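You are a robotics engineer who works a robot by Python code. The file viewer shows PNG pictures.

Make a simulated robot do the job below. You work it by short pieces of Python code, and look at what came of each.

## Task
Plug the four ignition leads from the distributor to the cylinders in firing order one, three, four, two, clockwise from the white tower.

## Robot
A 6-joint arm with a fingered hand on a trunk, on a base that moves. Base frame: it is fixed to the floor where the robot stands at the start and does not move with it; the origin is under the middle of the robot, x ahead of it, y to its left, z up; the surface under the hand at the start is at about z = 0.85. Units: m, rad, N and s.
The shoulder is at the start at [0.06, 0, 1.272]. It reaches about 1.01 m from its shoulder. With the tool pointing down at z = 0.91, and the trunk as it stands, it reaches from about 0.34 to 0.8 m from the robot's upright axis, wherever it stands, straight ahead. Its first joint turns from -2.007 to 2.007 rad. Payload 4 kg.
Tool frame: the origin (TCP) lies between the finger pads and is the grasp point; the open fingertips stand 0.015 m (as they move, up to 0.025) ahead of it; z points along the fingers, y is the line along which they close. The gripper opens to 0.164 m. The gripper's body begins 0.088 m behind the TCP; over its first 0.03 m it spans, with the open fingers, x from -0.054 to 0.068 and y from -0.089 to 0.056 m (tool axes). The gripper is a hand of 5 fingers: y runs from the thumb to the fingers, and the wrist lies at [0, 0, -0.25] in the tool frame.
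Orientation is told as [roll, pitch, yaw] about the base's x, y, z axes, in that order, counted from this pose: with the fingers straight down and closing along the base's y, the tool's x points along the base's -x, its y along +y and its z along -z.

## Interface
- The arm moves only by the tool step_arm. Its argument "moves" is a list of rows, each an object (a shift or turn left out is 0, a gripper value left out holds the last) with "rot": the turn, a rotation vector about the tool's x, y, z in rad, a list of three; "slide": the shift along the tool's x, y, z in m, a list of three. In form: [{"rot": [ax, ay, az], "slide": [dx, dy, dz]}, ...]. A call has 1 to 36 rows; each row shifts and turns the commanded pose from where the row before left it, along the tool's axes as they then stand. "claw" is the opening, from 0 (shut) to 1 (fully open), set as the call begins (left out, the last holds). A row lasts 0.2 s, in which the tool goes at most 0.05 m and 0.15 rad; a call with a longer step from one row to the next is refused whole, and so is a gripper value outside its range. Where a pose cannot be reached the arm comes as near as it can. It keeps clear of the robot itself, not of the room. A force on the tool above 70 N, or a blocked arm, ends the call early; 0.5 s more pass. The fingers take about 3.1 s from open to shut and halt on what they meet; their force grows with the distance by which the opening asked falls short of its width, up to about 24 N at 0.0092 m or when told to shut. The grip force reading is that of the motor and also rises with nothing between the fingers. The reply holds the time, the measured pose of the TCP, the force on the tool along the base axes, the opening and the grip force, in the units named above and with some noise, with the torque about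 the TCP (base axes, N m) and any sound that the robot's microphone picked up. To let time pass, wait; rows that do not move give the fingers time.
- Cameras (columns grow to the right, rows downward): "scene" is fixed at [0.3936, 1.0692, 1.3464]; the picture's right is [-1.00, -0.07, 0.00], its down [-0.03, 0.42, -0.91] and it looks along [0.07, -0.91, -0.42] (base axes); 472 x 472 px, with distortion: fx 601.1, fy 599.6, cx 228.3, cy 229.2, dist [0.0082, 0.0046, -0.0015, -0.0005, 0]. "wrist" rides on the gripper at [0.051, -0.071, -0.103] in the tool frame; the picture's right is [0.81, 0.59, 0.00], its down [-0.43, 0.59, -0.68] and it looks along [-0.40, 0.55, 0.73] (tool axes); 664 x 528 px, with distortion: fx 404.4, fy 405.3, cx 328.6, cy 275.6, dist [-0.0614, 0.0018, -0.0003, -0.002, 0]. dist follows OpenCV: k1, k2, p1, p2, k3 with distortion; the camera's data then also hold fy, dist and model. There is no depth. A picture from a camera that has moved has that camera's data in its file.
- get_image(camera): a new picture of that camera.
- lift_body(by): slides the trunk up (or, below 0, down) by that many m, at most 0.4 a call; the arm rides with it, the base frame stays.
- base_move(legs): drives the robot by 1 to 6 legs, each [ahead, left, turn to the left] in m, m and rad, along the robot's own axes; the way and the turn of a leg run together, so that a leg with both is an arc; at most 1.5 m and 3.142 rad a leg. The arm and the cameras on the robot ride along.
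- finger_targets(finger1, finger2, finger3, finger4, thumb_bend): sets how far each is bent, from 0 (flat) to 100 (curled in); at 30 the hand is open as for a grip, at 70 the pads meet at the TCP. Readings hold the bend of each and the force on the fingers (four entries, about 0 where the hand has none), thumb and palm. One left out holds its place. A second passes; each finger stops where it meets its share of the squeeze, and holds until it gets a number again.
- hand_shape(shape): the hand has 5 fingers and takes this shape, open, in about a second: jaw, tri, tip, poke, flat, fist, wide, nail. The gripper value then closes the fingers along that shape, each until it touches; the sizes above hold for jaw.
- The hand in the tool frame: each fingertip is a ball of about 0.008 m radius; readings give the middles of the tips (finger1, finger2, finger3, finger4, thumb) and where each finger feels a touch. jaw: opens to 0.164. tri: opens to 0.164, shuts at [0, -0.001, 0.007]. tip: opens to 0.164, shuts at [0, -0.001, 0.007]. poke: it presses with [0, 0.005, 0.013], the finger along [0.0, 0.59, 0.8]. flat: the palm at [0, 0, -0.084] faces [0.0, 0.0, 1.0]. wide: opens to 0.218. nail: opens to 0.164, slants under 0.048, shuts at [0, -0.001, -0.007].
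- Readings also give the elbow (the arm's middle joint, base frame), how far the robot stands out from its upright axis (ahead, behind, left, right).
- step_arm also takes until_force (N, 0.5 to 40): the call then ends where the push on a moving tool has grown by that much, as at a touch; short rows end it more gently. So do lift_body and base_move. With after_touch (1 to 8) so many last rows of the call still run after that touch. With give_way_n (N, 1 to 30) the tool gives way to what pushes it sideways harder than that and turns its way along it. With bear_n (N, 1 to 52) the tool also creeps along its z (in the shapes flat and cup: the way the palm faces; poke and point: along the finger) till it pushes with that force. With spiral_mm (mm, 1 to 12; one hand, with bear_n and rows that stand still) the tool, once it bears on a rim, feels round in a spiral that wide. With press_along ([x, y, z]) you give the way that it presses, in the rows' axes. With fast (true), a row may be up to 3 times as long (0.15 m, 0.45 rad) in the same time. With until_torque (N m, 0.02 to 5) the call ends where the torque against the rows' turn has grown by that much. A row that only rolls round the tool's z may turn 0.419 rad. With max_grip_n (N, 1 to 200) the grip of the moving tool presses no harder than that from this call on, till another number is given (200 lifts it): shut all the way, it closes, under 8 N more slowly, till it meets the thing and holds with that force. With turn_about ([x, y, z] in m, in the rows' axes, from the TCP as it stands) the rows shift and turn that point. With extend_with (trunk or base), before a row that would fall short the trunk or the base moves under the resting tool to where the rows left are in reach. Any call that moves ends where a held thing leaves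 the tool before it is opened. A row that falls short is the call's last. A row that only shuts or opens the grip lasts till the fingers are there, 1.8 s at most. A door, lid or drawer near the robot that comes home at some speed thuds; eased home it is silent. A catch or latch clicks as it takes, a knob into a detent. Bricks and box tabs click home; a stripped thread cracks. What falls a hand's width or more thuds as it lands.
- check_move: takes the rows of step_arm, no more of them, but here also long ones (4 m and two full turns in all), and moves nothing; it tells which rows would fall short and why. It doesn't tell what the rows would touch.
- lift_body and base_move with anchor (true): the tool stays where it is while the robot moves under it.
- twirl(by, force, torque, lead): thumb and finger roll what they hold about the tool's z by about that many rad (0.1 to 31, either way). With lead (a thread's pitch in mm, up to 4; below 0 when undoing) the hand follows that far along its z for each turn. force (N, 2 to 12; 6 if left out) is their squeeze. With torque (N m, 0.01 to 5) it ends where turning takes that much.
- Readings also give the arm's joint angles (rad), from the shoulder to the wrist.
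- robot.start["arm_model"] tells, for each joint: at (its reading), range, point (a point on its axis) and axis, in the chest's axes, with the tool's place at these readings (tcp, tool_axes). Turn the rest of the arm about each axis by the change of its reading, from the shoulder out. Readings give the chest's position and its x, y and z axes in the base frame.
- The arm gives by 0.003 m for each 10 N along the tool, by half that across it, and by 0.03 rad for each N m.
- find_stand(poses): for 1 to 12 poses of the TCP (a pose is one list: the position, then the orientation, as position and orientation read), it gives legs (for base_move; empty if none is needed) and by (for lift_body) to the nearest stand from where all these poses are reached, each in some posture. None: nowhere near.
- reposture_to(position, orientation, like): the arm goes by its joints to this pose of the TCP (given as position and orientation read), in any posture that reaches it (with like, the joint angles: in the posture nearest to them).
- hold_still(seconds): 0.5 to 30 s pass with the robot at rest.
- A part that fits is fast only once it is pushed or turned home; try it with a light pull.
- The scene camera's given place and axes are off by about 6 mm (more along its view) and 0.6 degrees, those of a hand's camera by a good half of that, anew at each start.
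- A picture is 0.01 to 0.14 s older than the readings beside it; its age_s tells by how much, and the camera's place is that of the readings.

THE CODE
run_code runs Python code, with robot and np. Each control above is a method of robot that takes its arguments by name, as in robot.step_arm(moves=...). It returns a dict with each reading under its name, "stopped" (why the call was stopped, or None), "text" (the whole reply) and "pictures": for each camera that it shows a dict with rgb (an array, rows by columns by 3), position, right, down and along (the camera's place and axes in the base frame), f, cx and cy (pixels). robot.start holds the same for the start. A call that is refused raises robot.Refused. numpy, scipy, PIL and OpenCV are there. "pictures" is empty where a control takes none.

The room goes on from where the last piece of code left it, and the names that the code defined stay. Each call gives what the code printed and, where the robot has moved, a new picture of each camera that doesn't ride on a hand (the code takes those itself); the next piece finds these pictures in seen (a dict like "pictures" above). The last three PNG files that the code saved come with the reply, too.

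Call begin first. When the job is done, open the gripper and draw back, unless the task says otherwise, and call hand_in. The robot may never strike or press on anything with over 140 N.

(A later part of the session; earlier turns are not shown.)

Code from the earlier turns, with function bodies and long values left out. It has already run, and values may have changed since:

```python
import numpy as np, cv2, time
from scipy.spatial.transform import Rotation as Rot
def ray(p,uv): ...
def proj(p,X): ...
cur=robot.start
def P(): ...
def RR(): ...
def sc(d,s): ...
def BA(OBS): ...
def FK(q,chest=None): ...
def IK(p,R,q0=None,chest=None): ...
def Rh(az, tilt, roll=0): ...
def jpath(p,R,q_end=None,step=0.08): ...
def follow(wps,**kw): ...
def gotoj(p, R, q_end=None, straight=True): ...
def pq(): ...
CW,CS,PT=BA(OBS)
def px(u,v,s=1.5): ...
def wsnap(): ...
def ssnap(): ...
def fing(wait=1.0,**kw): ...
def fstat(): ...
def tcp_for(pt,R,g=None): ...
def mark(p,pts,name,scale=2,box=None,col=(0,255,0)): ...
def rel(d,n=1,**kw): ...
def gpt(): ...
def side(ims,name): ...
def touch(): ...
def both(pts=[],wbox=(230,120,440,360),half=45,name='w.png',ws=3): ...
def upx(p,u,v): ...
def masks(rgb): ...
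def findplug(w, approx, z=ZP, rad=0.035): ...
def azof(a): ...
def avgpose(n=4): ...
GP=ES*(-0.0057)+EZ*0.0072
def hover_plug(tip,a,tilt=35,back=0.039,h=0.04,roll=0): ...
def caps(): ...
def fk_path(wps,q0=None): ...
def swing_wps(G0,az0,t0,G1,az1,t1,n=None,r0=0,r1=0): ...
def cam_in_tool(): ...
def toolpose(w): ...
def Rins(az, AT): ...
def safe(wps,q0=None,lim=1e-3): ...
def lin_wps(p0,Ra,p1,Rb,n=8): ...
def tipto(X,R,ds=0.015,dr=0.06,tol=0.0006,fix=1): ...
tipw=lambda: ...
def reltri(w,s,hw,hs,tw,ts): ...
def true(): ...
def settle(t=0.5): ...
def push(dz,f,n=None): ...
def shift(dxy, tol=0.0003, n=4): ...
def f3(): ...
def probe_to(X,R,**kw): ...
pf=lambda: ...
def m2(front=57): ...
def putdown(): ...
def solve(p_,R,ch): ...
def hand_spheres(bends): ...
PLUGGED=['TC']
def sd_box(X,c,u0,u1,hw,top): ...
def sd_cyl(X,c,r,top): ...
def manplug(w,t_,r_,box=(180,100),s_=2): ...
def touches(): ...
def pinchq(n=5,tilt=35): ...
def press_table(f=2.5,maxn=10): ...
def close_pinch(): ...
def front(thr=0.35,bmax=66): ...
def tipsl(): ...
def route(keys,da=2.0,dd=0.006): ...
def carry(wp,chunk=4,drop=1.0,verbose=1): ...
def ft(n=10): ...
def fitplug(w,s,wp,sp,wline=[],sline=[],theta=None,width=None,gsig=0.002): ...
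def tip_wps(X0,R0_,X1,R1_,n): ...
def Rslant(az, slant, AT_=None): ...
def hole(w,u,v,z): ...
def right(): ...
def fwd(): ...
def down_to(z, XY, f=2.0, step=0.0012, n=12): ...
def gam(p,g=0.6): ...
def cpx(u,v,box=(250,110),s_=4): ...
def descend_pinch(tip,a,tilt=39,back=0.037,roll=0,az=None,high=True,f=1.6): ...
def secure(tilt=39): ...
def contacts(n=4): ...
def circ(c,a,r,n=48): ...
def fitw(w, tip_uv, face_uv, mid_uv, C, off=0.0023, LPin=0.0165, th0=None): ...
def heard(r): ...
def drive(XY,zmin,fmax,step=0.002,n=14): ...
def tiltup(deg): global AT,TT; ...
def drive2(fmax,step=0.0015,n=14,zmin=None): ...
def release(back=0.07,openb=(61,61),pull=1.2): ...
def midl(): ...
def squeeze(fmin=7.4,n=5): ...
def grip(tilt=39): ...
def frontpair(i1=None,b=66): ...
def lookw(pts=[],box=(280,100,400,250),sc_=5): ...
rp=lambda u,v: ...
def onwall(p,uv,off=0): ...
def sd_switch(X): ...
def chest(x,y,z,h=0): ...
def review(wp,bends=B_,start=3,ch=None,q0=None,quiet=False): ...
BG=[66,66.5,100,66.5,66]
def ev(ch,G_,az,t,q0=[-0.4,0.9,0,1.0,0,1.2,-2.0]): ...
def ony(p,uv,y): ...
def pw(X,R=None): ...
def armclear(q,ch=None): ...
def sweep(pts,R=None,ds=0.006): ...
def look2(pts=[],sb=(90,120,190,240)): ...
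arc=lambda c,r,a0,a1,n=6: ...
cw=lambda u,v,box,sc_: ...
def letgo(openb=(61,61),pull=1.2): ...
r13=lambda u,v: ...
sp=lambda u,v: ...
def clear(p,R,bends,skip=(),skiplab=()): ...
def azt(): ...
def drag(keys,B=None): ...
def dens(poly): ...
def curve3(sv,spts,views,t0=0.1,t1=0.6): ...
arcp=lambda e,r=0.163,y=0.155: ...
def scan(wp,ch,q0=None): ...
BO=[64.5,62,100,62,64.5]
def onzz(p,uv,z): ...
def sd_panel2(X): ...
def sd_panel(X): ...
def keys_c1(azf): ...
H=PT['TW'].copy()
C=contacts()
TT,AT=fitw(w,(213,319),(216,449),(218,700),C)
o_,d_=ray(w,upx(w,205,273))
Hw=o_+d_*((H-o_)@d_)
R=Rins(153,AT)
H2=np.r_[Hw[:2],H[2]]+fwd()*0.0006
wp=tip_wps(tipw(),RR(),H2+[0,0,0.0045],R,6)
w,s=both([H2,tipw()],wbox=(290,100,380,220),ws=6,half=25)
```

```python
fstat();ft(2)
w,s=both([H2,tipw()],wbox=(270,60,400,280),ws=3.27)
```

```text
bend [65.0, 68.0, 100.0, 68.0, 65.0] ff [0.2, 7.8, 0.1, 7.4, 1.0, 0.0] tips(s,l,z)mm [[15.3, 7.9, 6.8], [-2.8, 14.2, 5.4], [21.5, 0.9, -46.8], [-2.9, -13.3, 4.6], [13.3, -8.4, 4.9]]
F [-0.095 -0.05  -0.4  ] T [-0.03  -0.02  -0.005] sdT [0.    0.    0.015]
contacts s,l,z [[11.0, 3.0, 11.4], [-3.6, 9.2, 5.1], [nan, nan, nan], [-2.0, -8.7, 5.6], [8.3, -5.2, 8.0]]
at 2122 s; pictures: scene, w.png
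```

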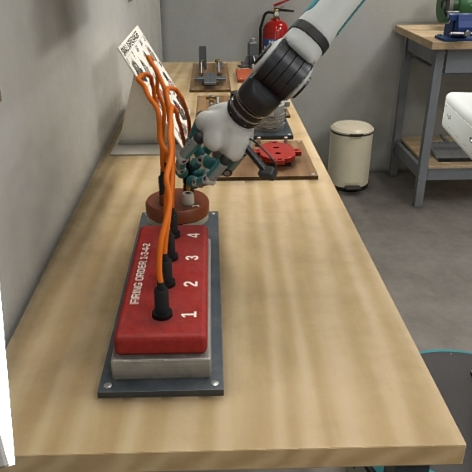

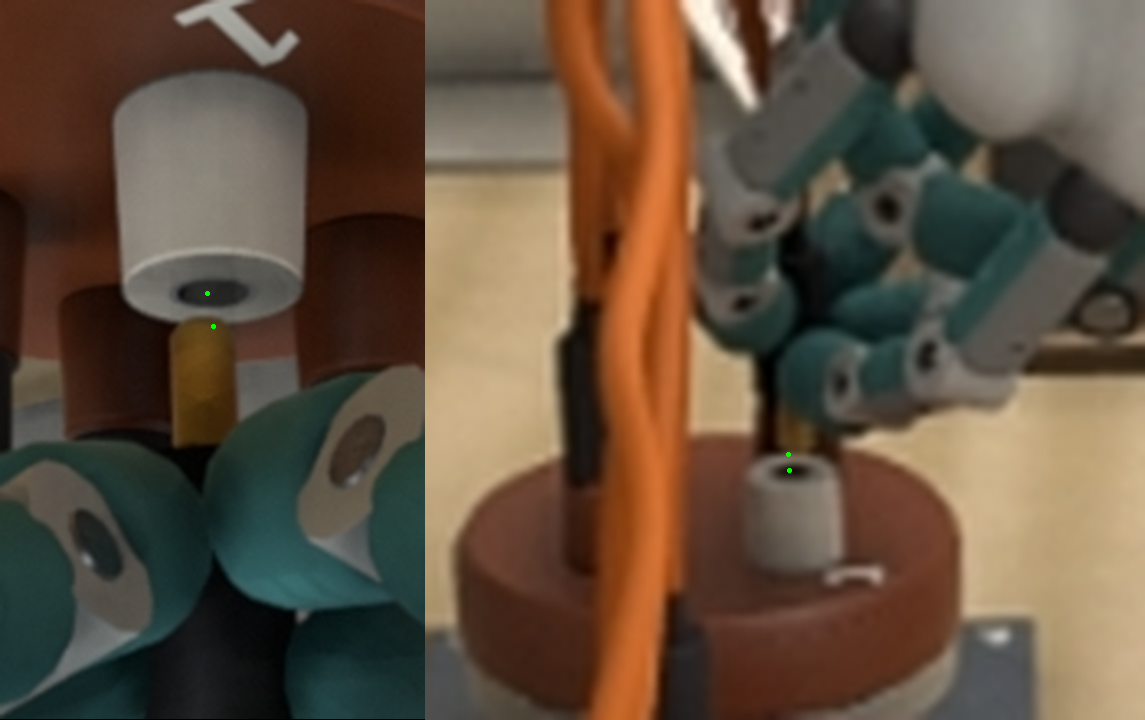

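```python
C=contacts();TT,AT=fitw(w,(202,317),(205,446),(219,700),C)
o_,d_=ray(w,upx(w,213,292));Hw=o_+d_*((H2-o_)@d_);print(np.round((Hw-H2)*1000,1))
X0=(Hw+H2)/2+right()*0.0003+fwd()*0.0003
R=Rins(153,AT);print(np.degrees(np.linalg.norm(Rot.from_matrix(R@RR().T).as_rotvec())))
wp=tip_wps(tipw(),RR(),np.r_[X0[:2],H[2]+0.004],R,3);carry(wp,verbose=0);shift(X0)
zh=0.9385
down_to(zh-0.005,X0,f=1.5)
w,s=both([],wbox=(290,100,380,220),ws=6,half=25)
```

```text
tip(s,l,z)mm [22.4 -0.3 36.7] theta,phi [47.8 -2.3] pinch from tip 40.4 res [ 0.  -0.  -0.7  1.1 -0.4 -0. ]
[ 0.2  0.5 -0.2]
1.88013112727134
depth -2.3 xy [ 0.9 -0.3] F [0.27, -0.32, -0.16] [0.2, 7.8, 0.0, 7.4, 0.9] []
depth -2.2 xy [1.9 0. ] F [0.18, -0.3, -0.3] [0.3, 8.0, 0.0, 7.4, 0.9] []
depth -1.3 xy [-0.4 -0. ] F [-0.19, 0.28, -0.51] [0.3, 7.9, 0.0, 7.3, 0.9] []
depth -0.2 xy [-0.9 -1.2] F [0.06, -0.34, -0.23] [0.3, 7.9, 0.1, 7.4, 0.9] []
depth 0.7 xy [-0.  -0.4] F [-0.24, -0.25, -0.47] [0.3, 7.9, 0.0, 7.5, 1.0] []
depth 1.5 xy [0.6 2.6] F [0.14, -0.5, 0.18] [0.0, 8.0, 0.0, 7.8, 1.0] []
depth 3.5 xy [-0.6  0.3] F [0.03, -0.08, -0.62] [0.3, 8.0, 0.0, 7.5, 1.0] []
depth 2.4 xy [ 0.3 -1.8] F [-0.09, 0.38, 0.72] [0.6, 8.4, 0.1, 7.6, 1.0] []
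depth 4.5 xy [-1.2 -0.3] F [0.32, -0.08, 2.02] [0.1, 8.6, 0.0, 8.0, 0.7] []
at 2137 s; pictures: scene, w.png
```

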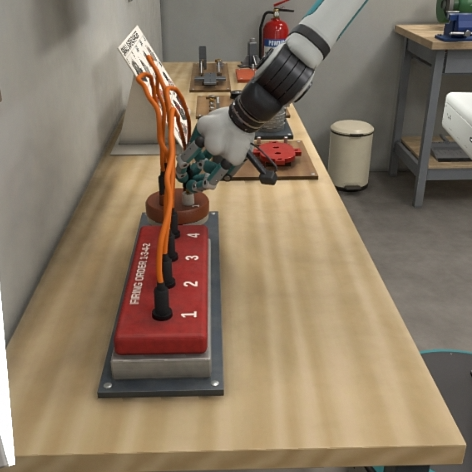

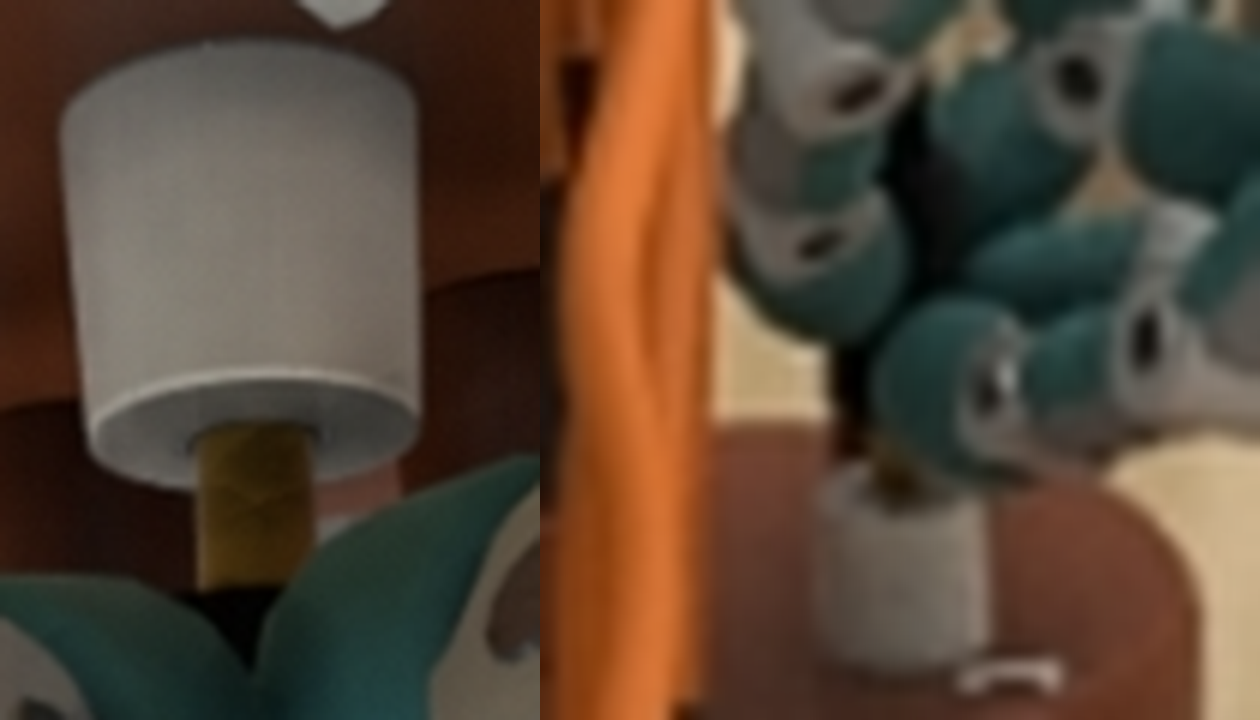

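```python
ok=drive2(7,step=0.002,n=5,zmin=zh-0.0088)
if not ok and zh-tipw()[2]>0.007 and np.linalg.norm(cur['mean force'][:2])<2:
    fing(finger1=63.5,thumb_bend=64,wait=0.5);true();print(cur['finger forces'])
    tiltup(2)
    ok=drive2(19,step=0.002,n=14,zmin=zh-0.024)
print(ok)
w,s=both([],wbox=(260,100,420,280),ws=4,half=35)
```

```text
depth 6.2 xy [0.5359 0.0885] F [-0.46, -0.06, 4.32] [0.1, 9.0, 0.0, 8.8, 0.7] []
depth 10.1 xy [0.5365 0.0865] F [-0.59, -0.33, 2.69] [0.1, 9.0, 0.0, 8.7, 0.9] []
[0.0, 8.7, 0.1, 8.9, 0.0, 0.0]
tilted [0.11, 0.18, 1.46] [0.1, 8.4, 0.1, 8.3, 0.0, 0.0] [-0.0015 -0.0008 -0.0007]
depth 11.3 xy [0.5364 0.0871] F [0.08, -0.16, 4.73] [0.0, 8.9, 0.0, 9.2, 0.0] []
depth 12.9 xy [0.5377 0.0856] F [-1.09, -0.36, 6.71] [0.0, 9.4, 0.0, 10.1, 0.0] []
depth 12.6 xy [0.5375 0.0861] F [-0.88, 0.08, 7.08] [0.0, 9.9, 0.1, 9.9, 0.0] []
depth 14.0 xy [0.5371 0.0871] F [-0.66, -0.11, 9.14] [0.0, 10.1, 0.0, 10.2, 0.0] []
depth 14.7 xy [0.5355 0.0867] F [-0.66, 0.43, 10.93] [0.0, 10.4, 0.0, 10.4, 0.1] []
depth 15.8 xy [0.5361 0.0864] F [-1.02, 0.24, 11.93] [0.0, 10.5, 0.0, 10.9, 0.1] []
depth 18.8 xy [0.536  0.0876] F [-0.07, 0.57, 9.8] [0.0, 10.0, 0.0, 10.0, 0.1] ['heard: snap']
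True
at 2149 s; pictures: scene, w.png
```

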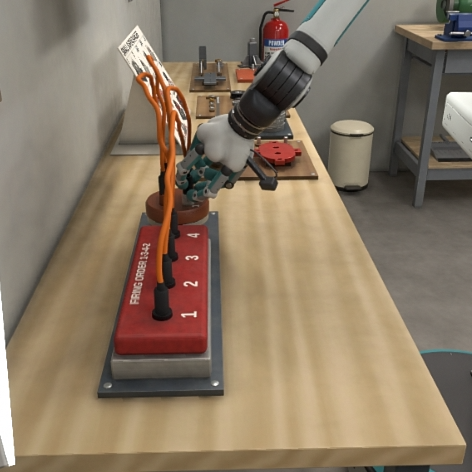

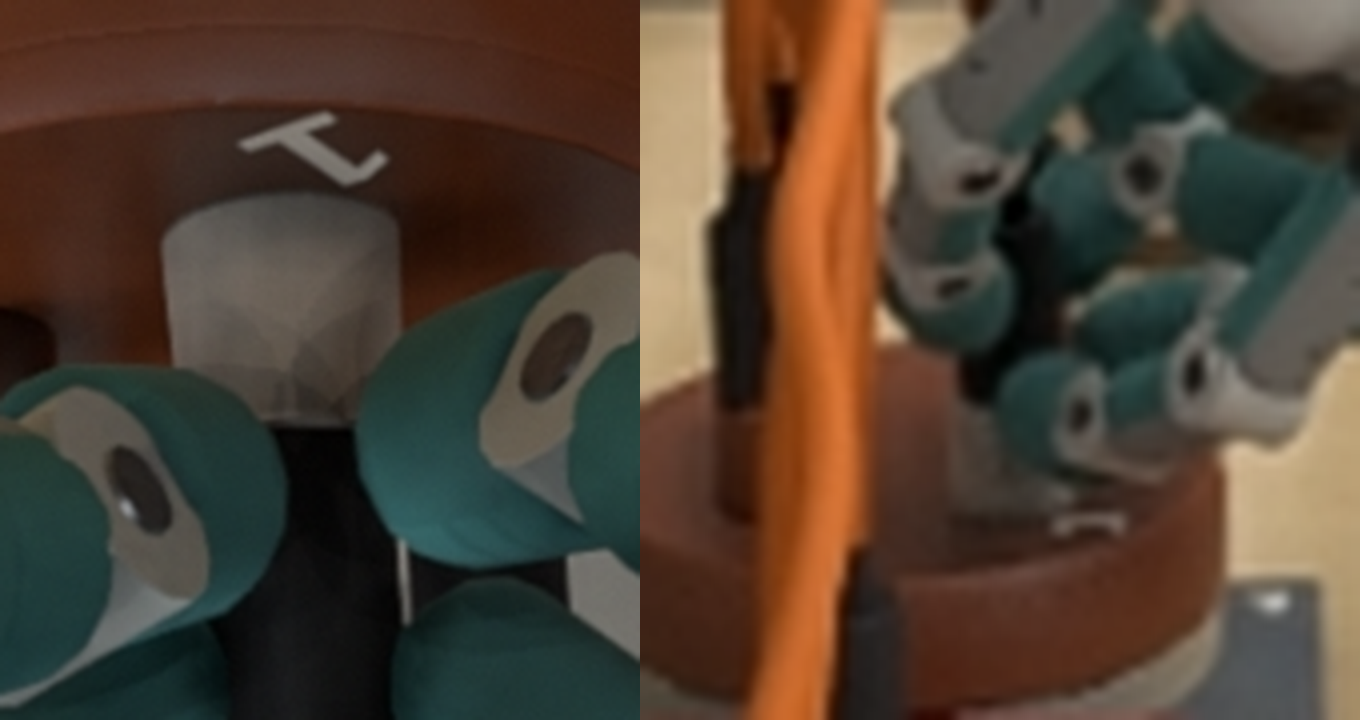

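```python
i1=letgo((62.5,63.5),1.5)
PLUGGED.append('TW')
r=rel(-fwd()*0.022+[0,0,0.003],4,until_force=4);print(r['stopped']);settle()
a_,t_=azt();print(a_,t_,caps())
wp=route([(caps(),a_,t_),([0.47,0.112,0.965],153,-42),([0.41,0.12,0.935],153,-42),([0.31,0.13,0.935],153,-40)])
if review(wp,BO,0,quiet=True):
    r=follow(wp,until_force=4);settle();print(cur['mean force'])
w=wsnap();s=ssnap()
side([mark(gam(w,0.8),[],None,1.2).rotate(180),mark(gam(s,0.8),[],None,2.4,(100,40,400,340))],'w.png')
```

```text
pull [0.52, 0.09, -4.18] []
[0.0, 0.0, 0.0, 0.0, 0.0, 0.1] [-0.32, -0.08, 0.03]
None
153.21152892954032 -40.29656063798868 [0.5185 0.0921 0.9686]
IK err 0.0 j6 range [0.72 0.8 ] j7 [1.26 1.71] max step 0.018 panel,switch mm [217. 266.]
{'plugTW': (14.7, 'f2.tip')}
[0.26, 0.16, 0.05]
at 2166 s; pictures: scene, w.png
```

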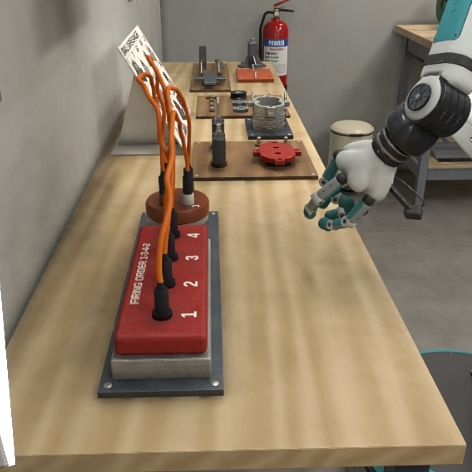

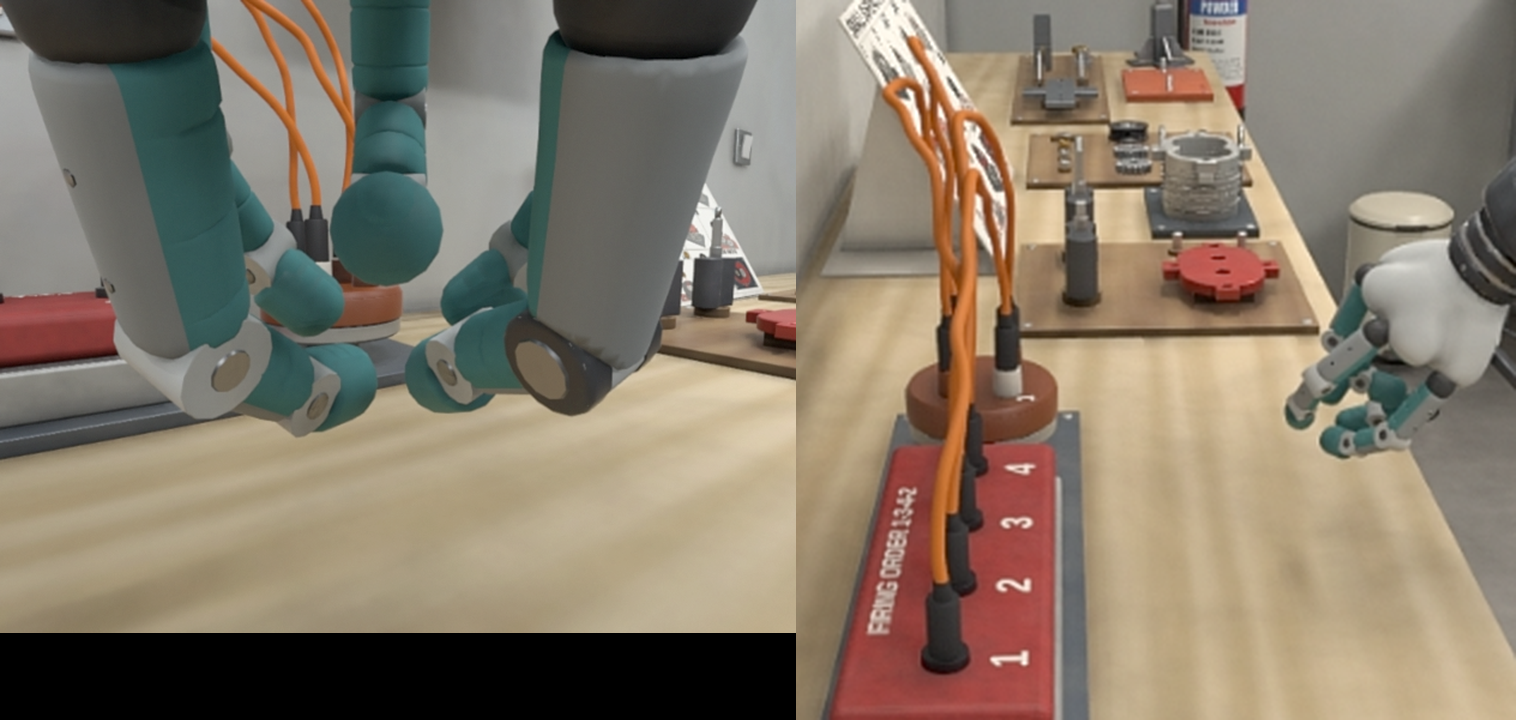

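```python
BF=[25,25,25,25,25]
wp=route([(caps(),153,-40),([0.30,0.16,1.03],175,-42)],da=4,dd=0.015)
if review(wp,BO,0,quiet=True):
    follow(wp);settle()
    fing(finger1=25,thumb_bend=25,finger2=25,finger4=25,wait=1.0);fing(finger3=20,wait=2.5);true();print(cur['bend'])
    VF=[]
    for G_,az,t in (([0.30,0.20,1.03],184,-44),([0.33,0.08,0.99],186,-44)):
        a_,t_=azt();wp=route([([*(P()+RR()@GP)],a_,t_),(G_,az,t)],da=4,dd=0.015)
        if review(wp,BF,0,quiet=True): follow(wp);settle();VF.append(wsnap())
    for i,v in enumerate(VF): mark(gam(v,0.8),[],None,1.8).rotate(180).save(f'w{i}.png')
```

```text
IK err 0.0 j6 range [0.7  0.79] j7 [1.38 1.66] max step 0.056 panel,switch mm [324. 424.]
{}
[25.0, 25.0, 22.0, 25.0, 14.0]
IK err 0.0 j6 range [0.63 0.68] j7 [1.39 1.4 ] max step 0.046 panel,switch mm [328. 418.]
{}
IK err 0.0 j6 range [0.44 0.6 ] j7 [1.41 1.74] max step 0.089 panel,switch mm [311. 419.]
{}
at 2179 s; pictures: scene, w0.png, w1.png
```

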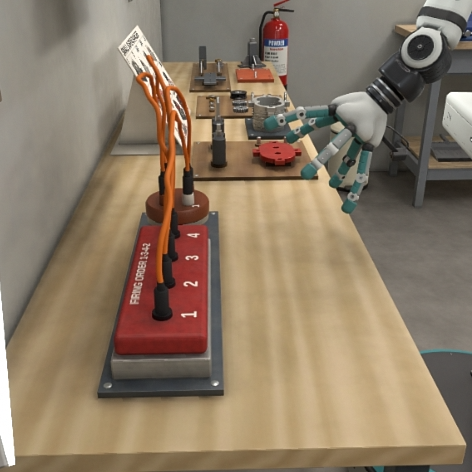

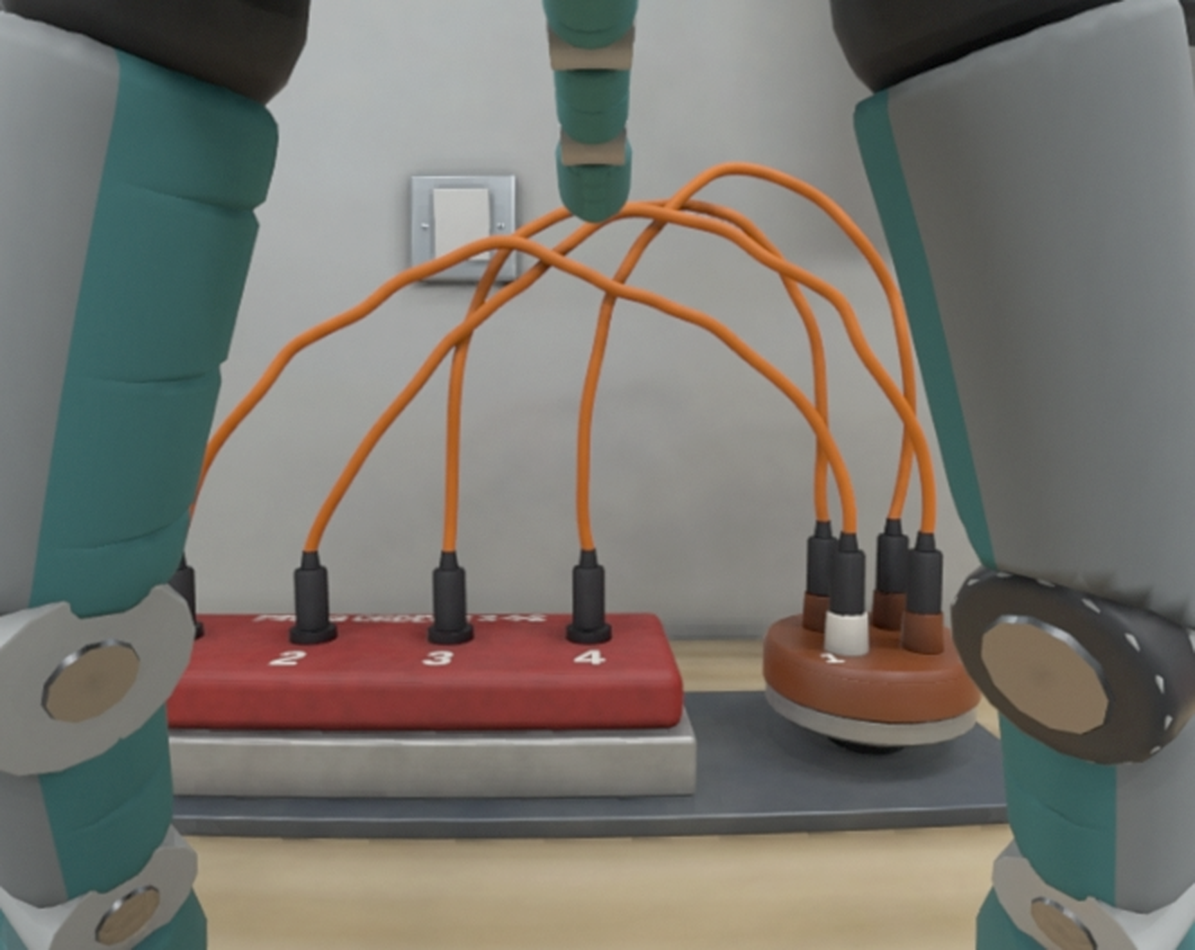

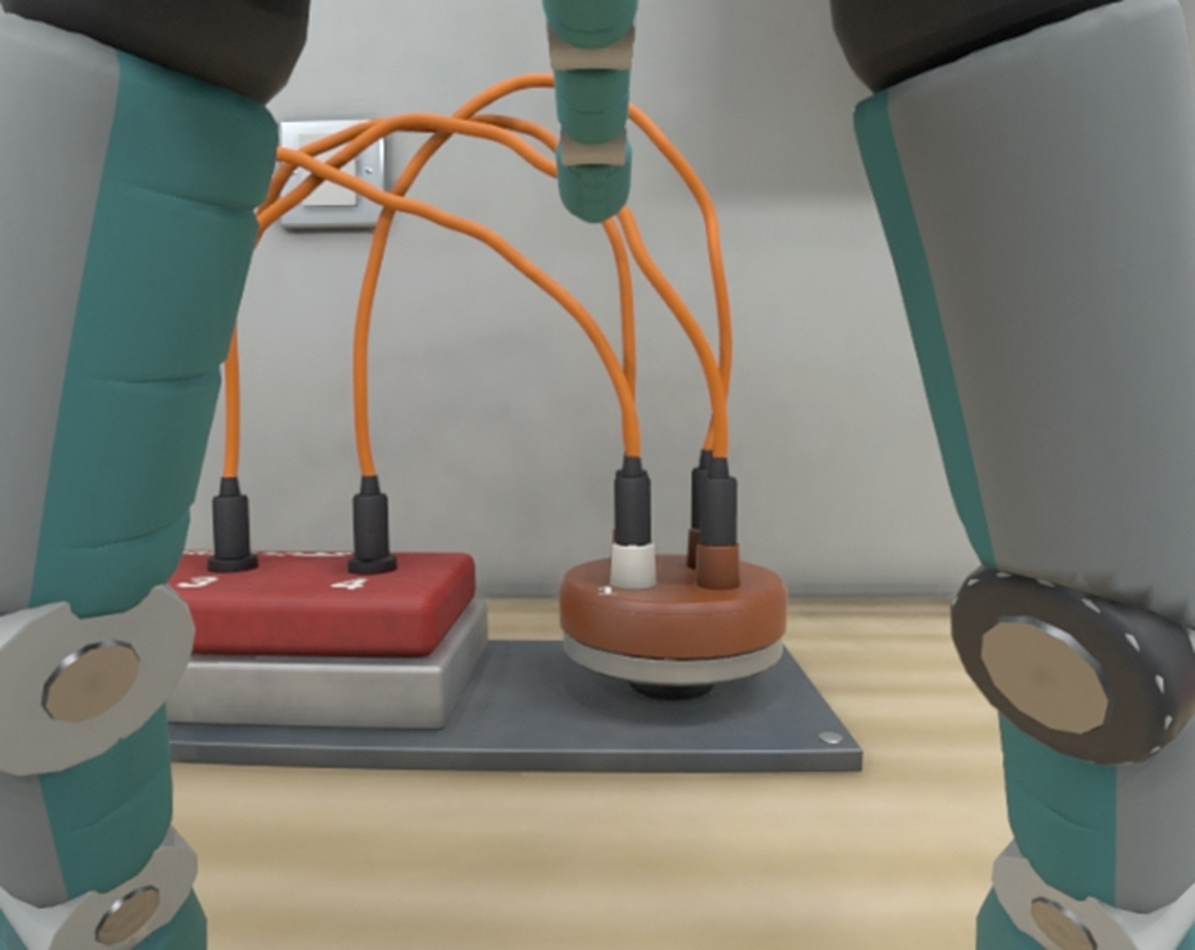

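```python
wp=route([(P()+RR()@GP,*azt()),([0.27,0.10,1.10],180,-25)],da=4,dd=0.015)
ok=review(wp,BF,0)
print('ok',ok)
if ok: follow(wp)
r=robot.hold_still(seconds=1.0)
print(r['text'])
```

```text
[[-0.74  0.06  2.48 -1.61  0.41  1.5 ]
 [-0.75  0.02  2.46 -1.37  0.41  1.27]
 [-0.76 -0.02  2.44 -1.16  0.43  1.07]
 [-0.77 -0.06  2.42 -0.97  0.47  0.9 ]
 [-0.78 -0.08  2.39 -0.82  0.52  0.76]
 [-0.79 -0.11  2.37 -0.7   0.58  0.65]
 [-0.79 -0.13  2.34 -0.6   0.64  0.57]
 [-0.8  -0.15  2.31 -0.52  0.7   0.51]
 [-0.8  -0.16  2.27 -0.45  0.76  0.46]]
IK err 0.0 j6 range [0.41 0.76] j7 [0.46 1.5 ] max step 0.237 panel,switch mm [290. 435.]
{}
ok True
clock: 2182.5
position: [0.2588, 0.0987, 1.1041]
orientation: [0.365, -0.246, -0.988]
ft_force: [-0.7, 0.2, 0.7]
mean force: [-0.21, -0.03, -0.07]
torque: [-0.01, 0.0, 0.02]
gripper_width: 0.0979
grasp_force: 0.0
shape: fingers
bend: [25.0, 25.0, 21.0, 25.0, 13.0]
finger forces: [0.1, 0.0, 0.0, 0.1, 0.0, 0.0]
fingertips: [[0.0907, -0.0299, 0.0044], [0.0573, 0.0786, 0.0031], [-0.0604, 0.0822, -0.0002], [-0.0909, -0.0304, 0.0036], [-0.0001, -0.0956, 0.0039]]
joint angles: [-0.805, -0.171, 0.0, 2.288, -0.45, 0.756, 0.463]
elbow: [-0.1018, -0.1649, 1.5093]
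trunk travel left (down, up): [-0.681, 0.309]
robot x, y, heading: [-0.1461, -0.1472, -0.004]
stands out: [0.508, 0.34, 0.355, 0.308]
chest position: [-0.1465, -0.1483, 1.1519]
chest axes: [[1.0, -0.0051, -0.0003], [0.0051, 1.0, -0.0014], [0.0003, 0.0014, 1.0]]
stops so far: 2, the hardest at 82 N
at 2182 s; pictures: scene
```

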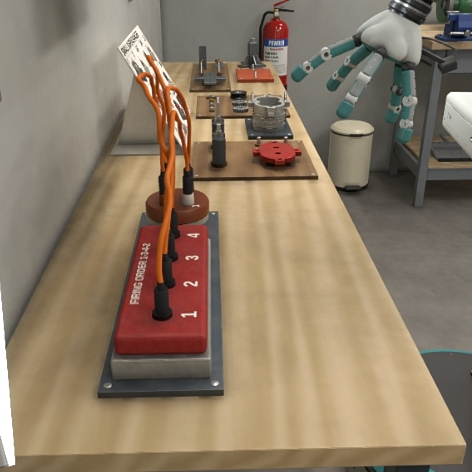

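```python
from PIL import Image
r=robot.get_image(camera='wrist')
im=Image.fromarray(r['pictures']['wrist']['rgb'])
im.resize((im.width*2,im.height*2),Image.LANCZOS).save('final_wrist.png')
r2=robot.get_image(camera='scene')
im2=Image.fromarray(r2['pictures']['scene']['rgb']).crop((80,20,280,400))
im2.resize((600,1140),Image.LANCZOS).save('final_scene.png')
```

```text
at 2182 s; pictures: final_wrist.png, final_scene.png
```

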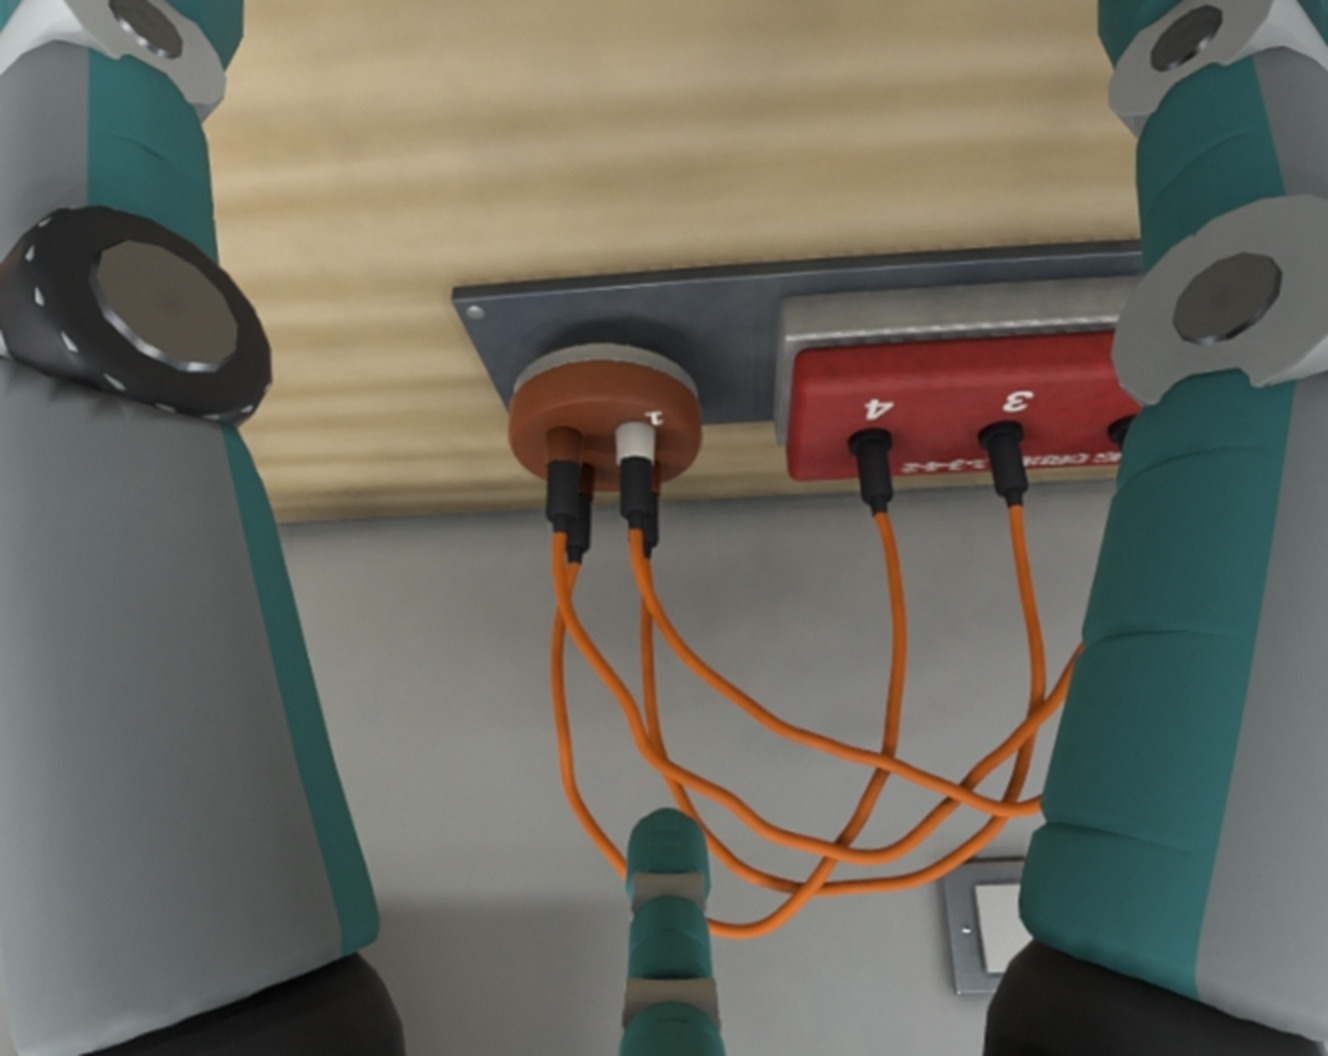

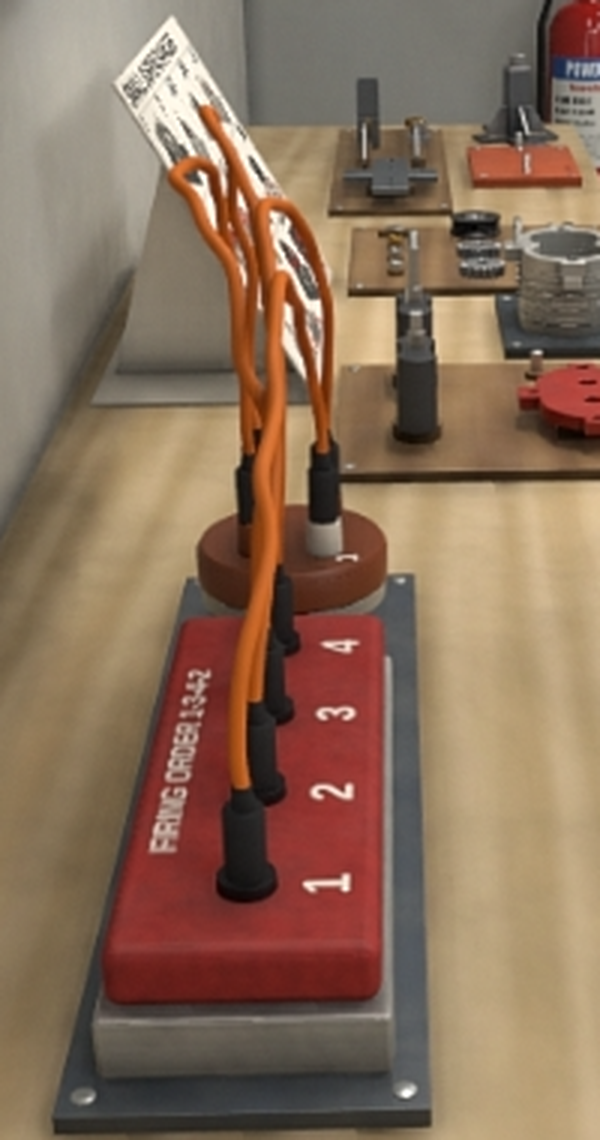

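Request:
hand_in()

```text
Handed in.
```

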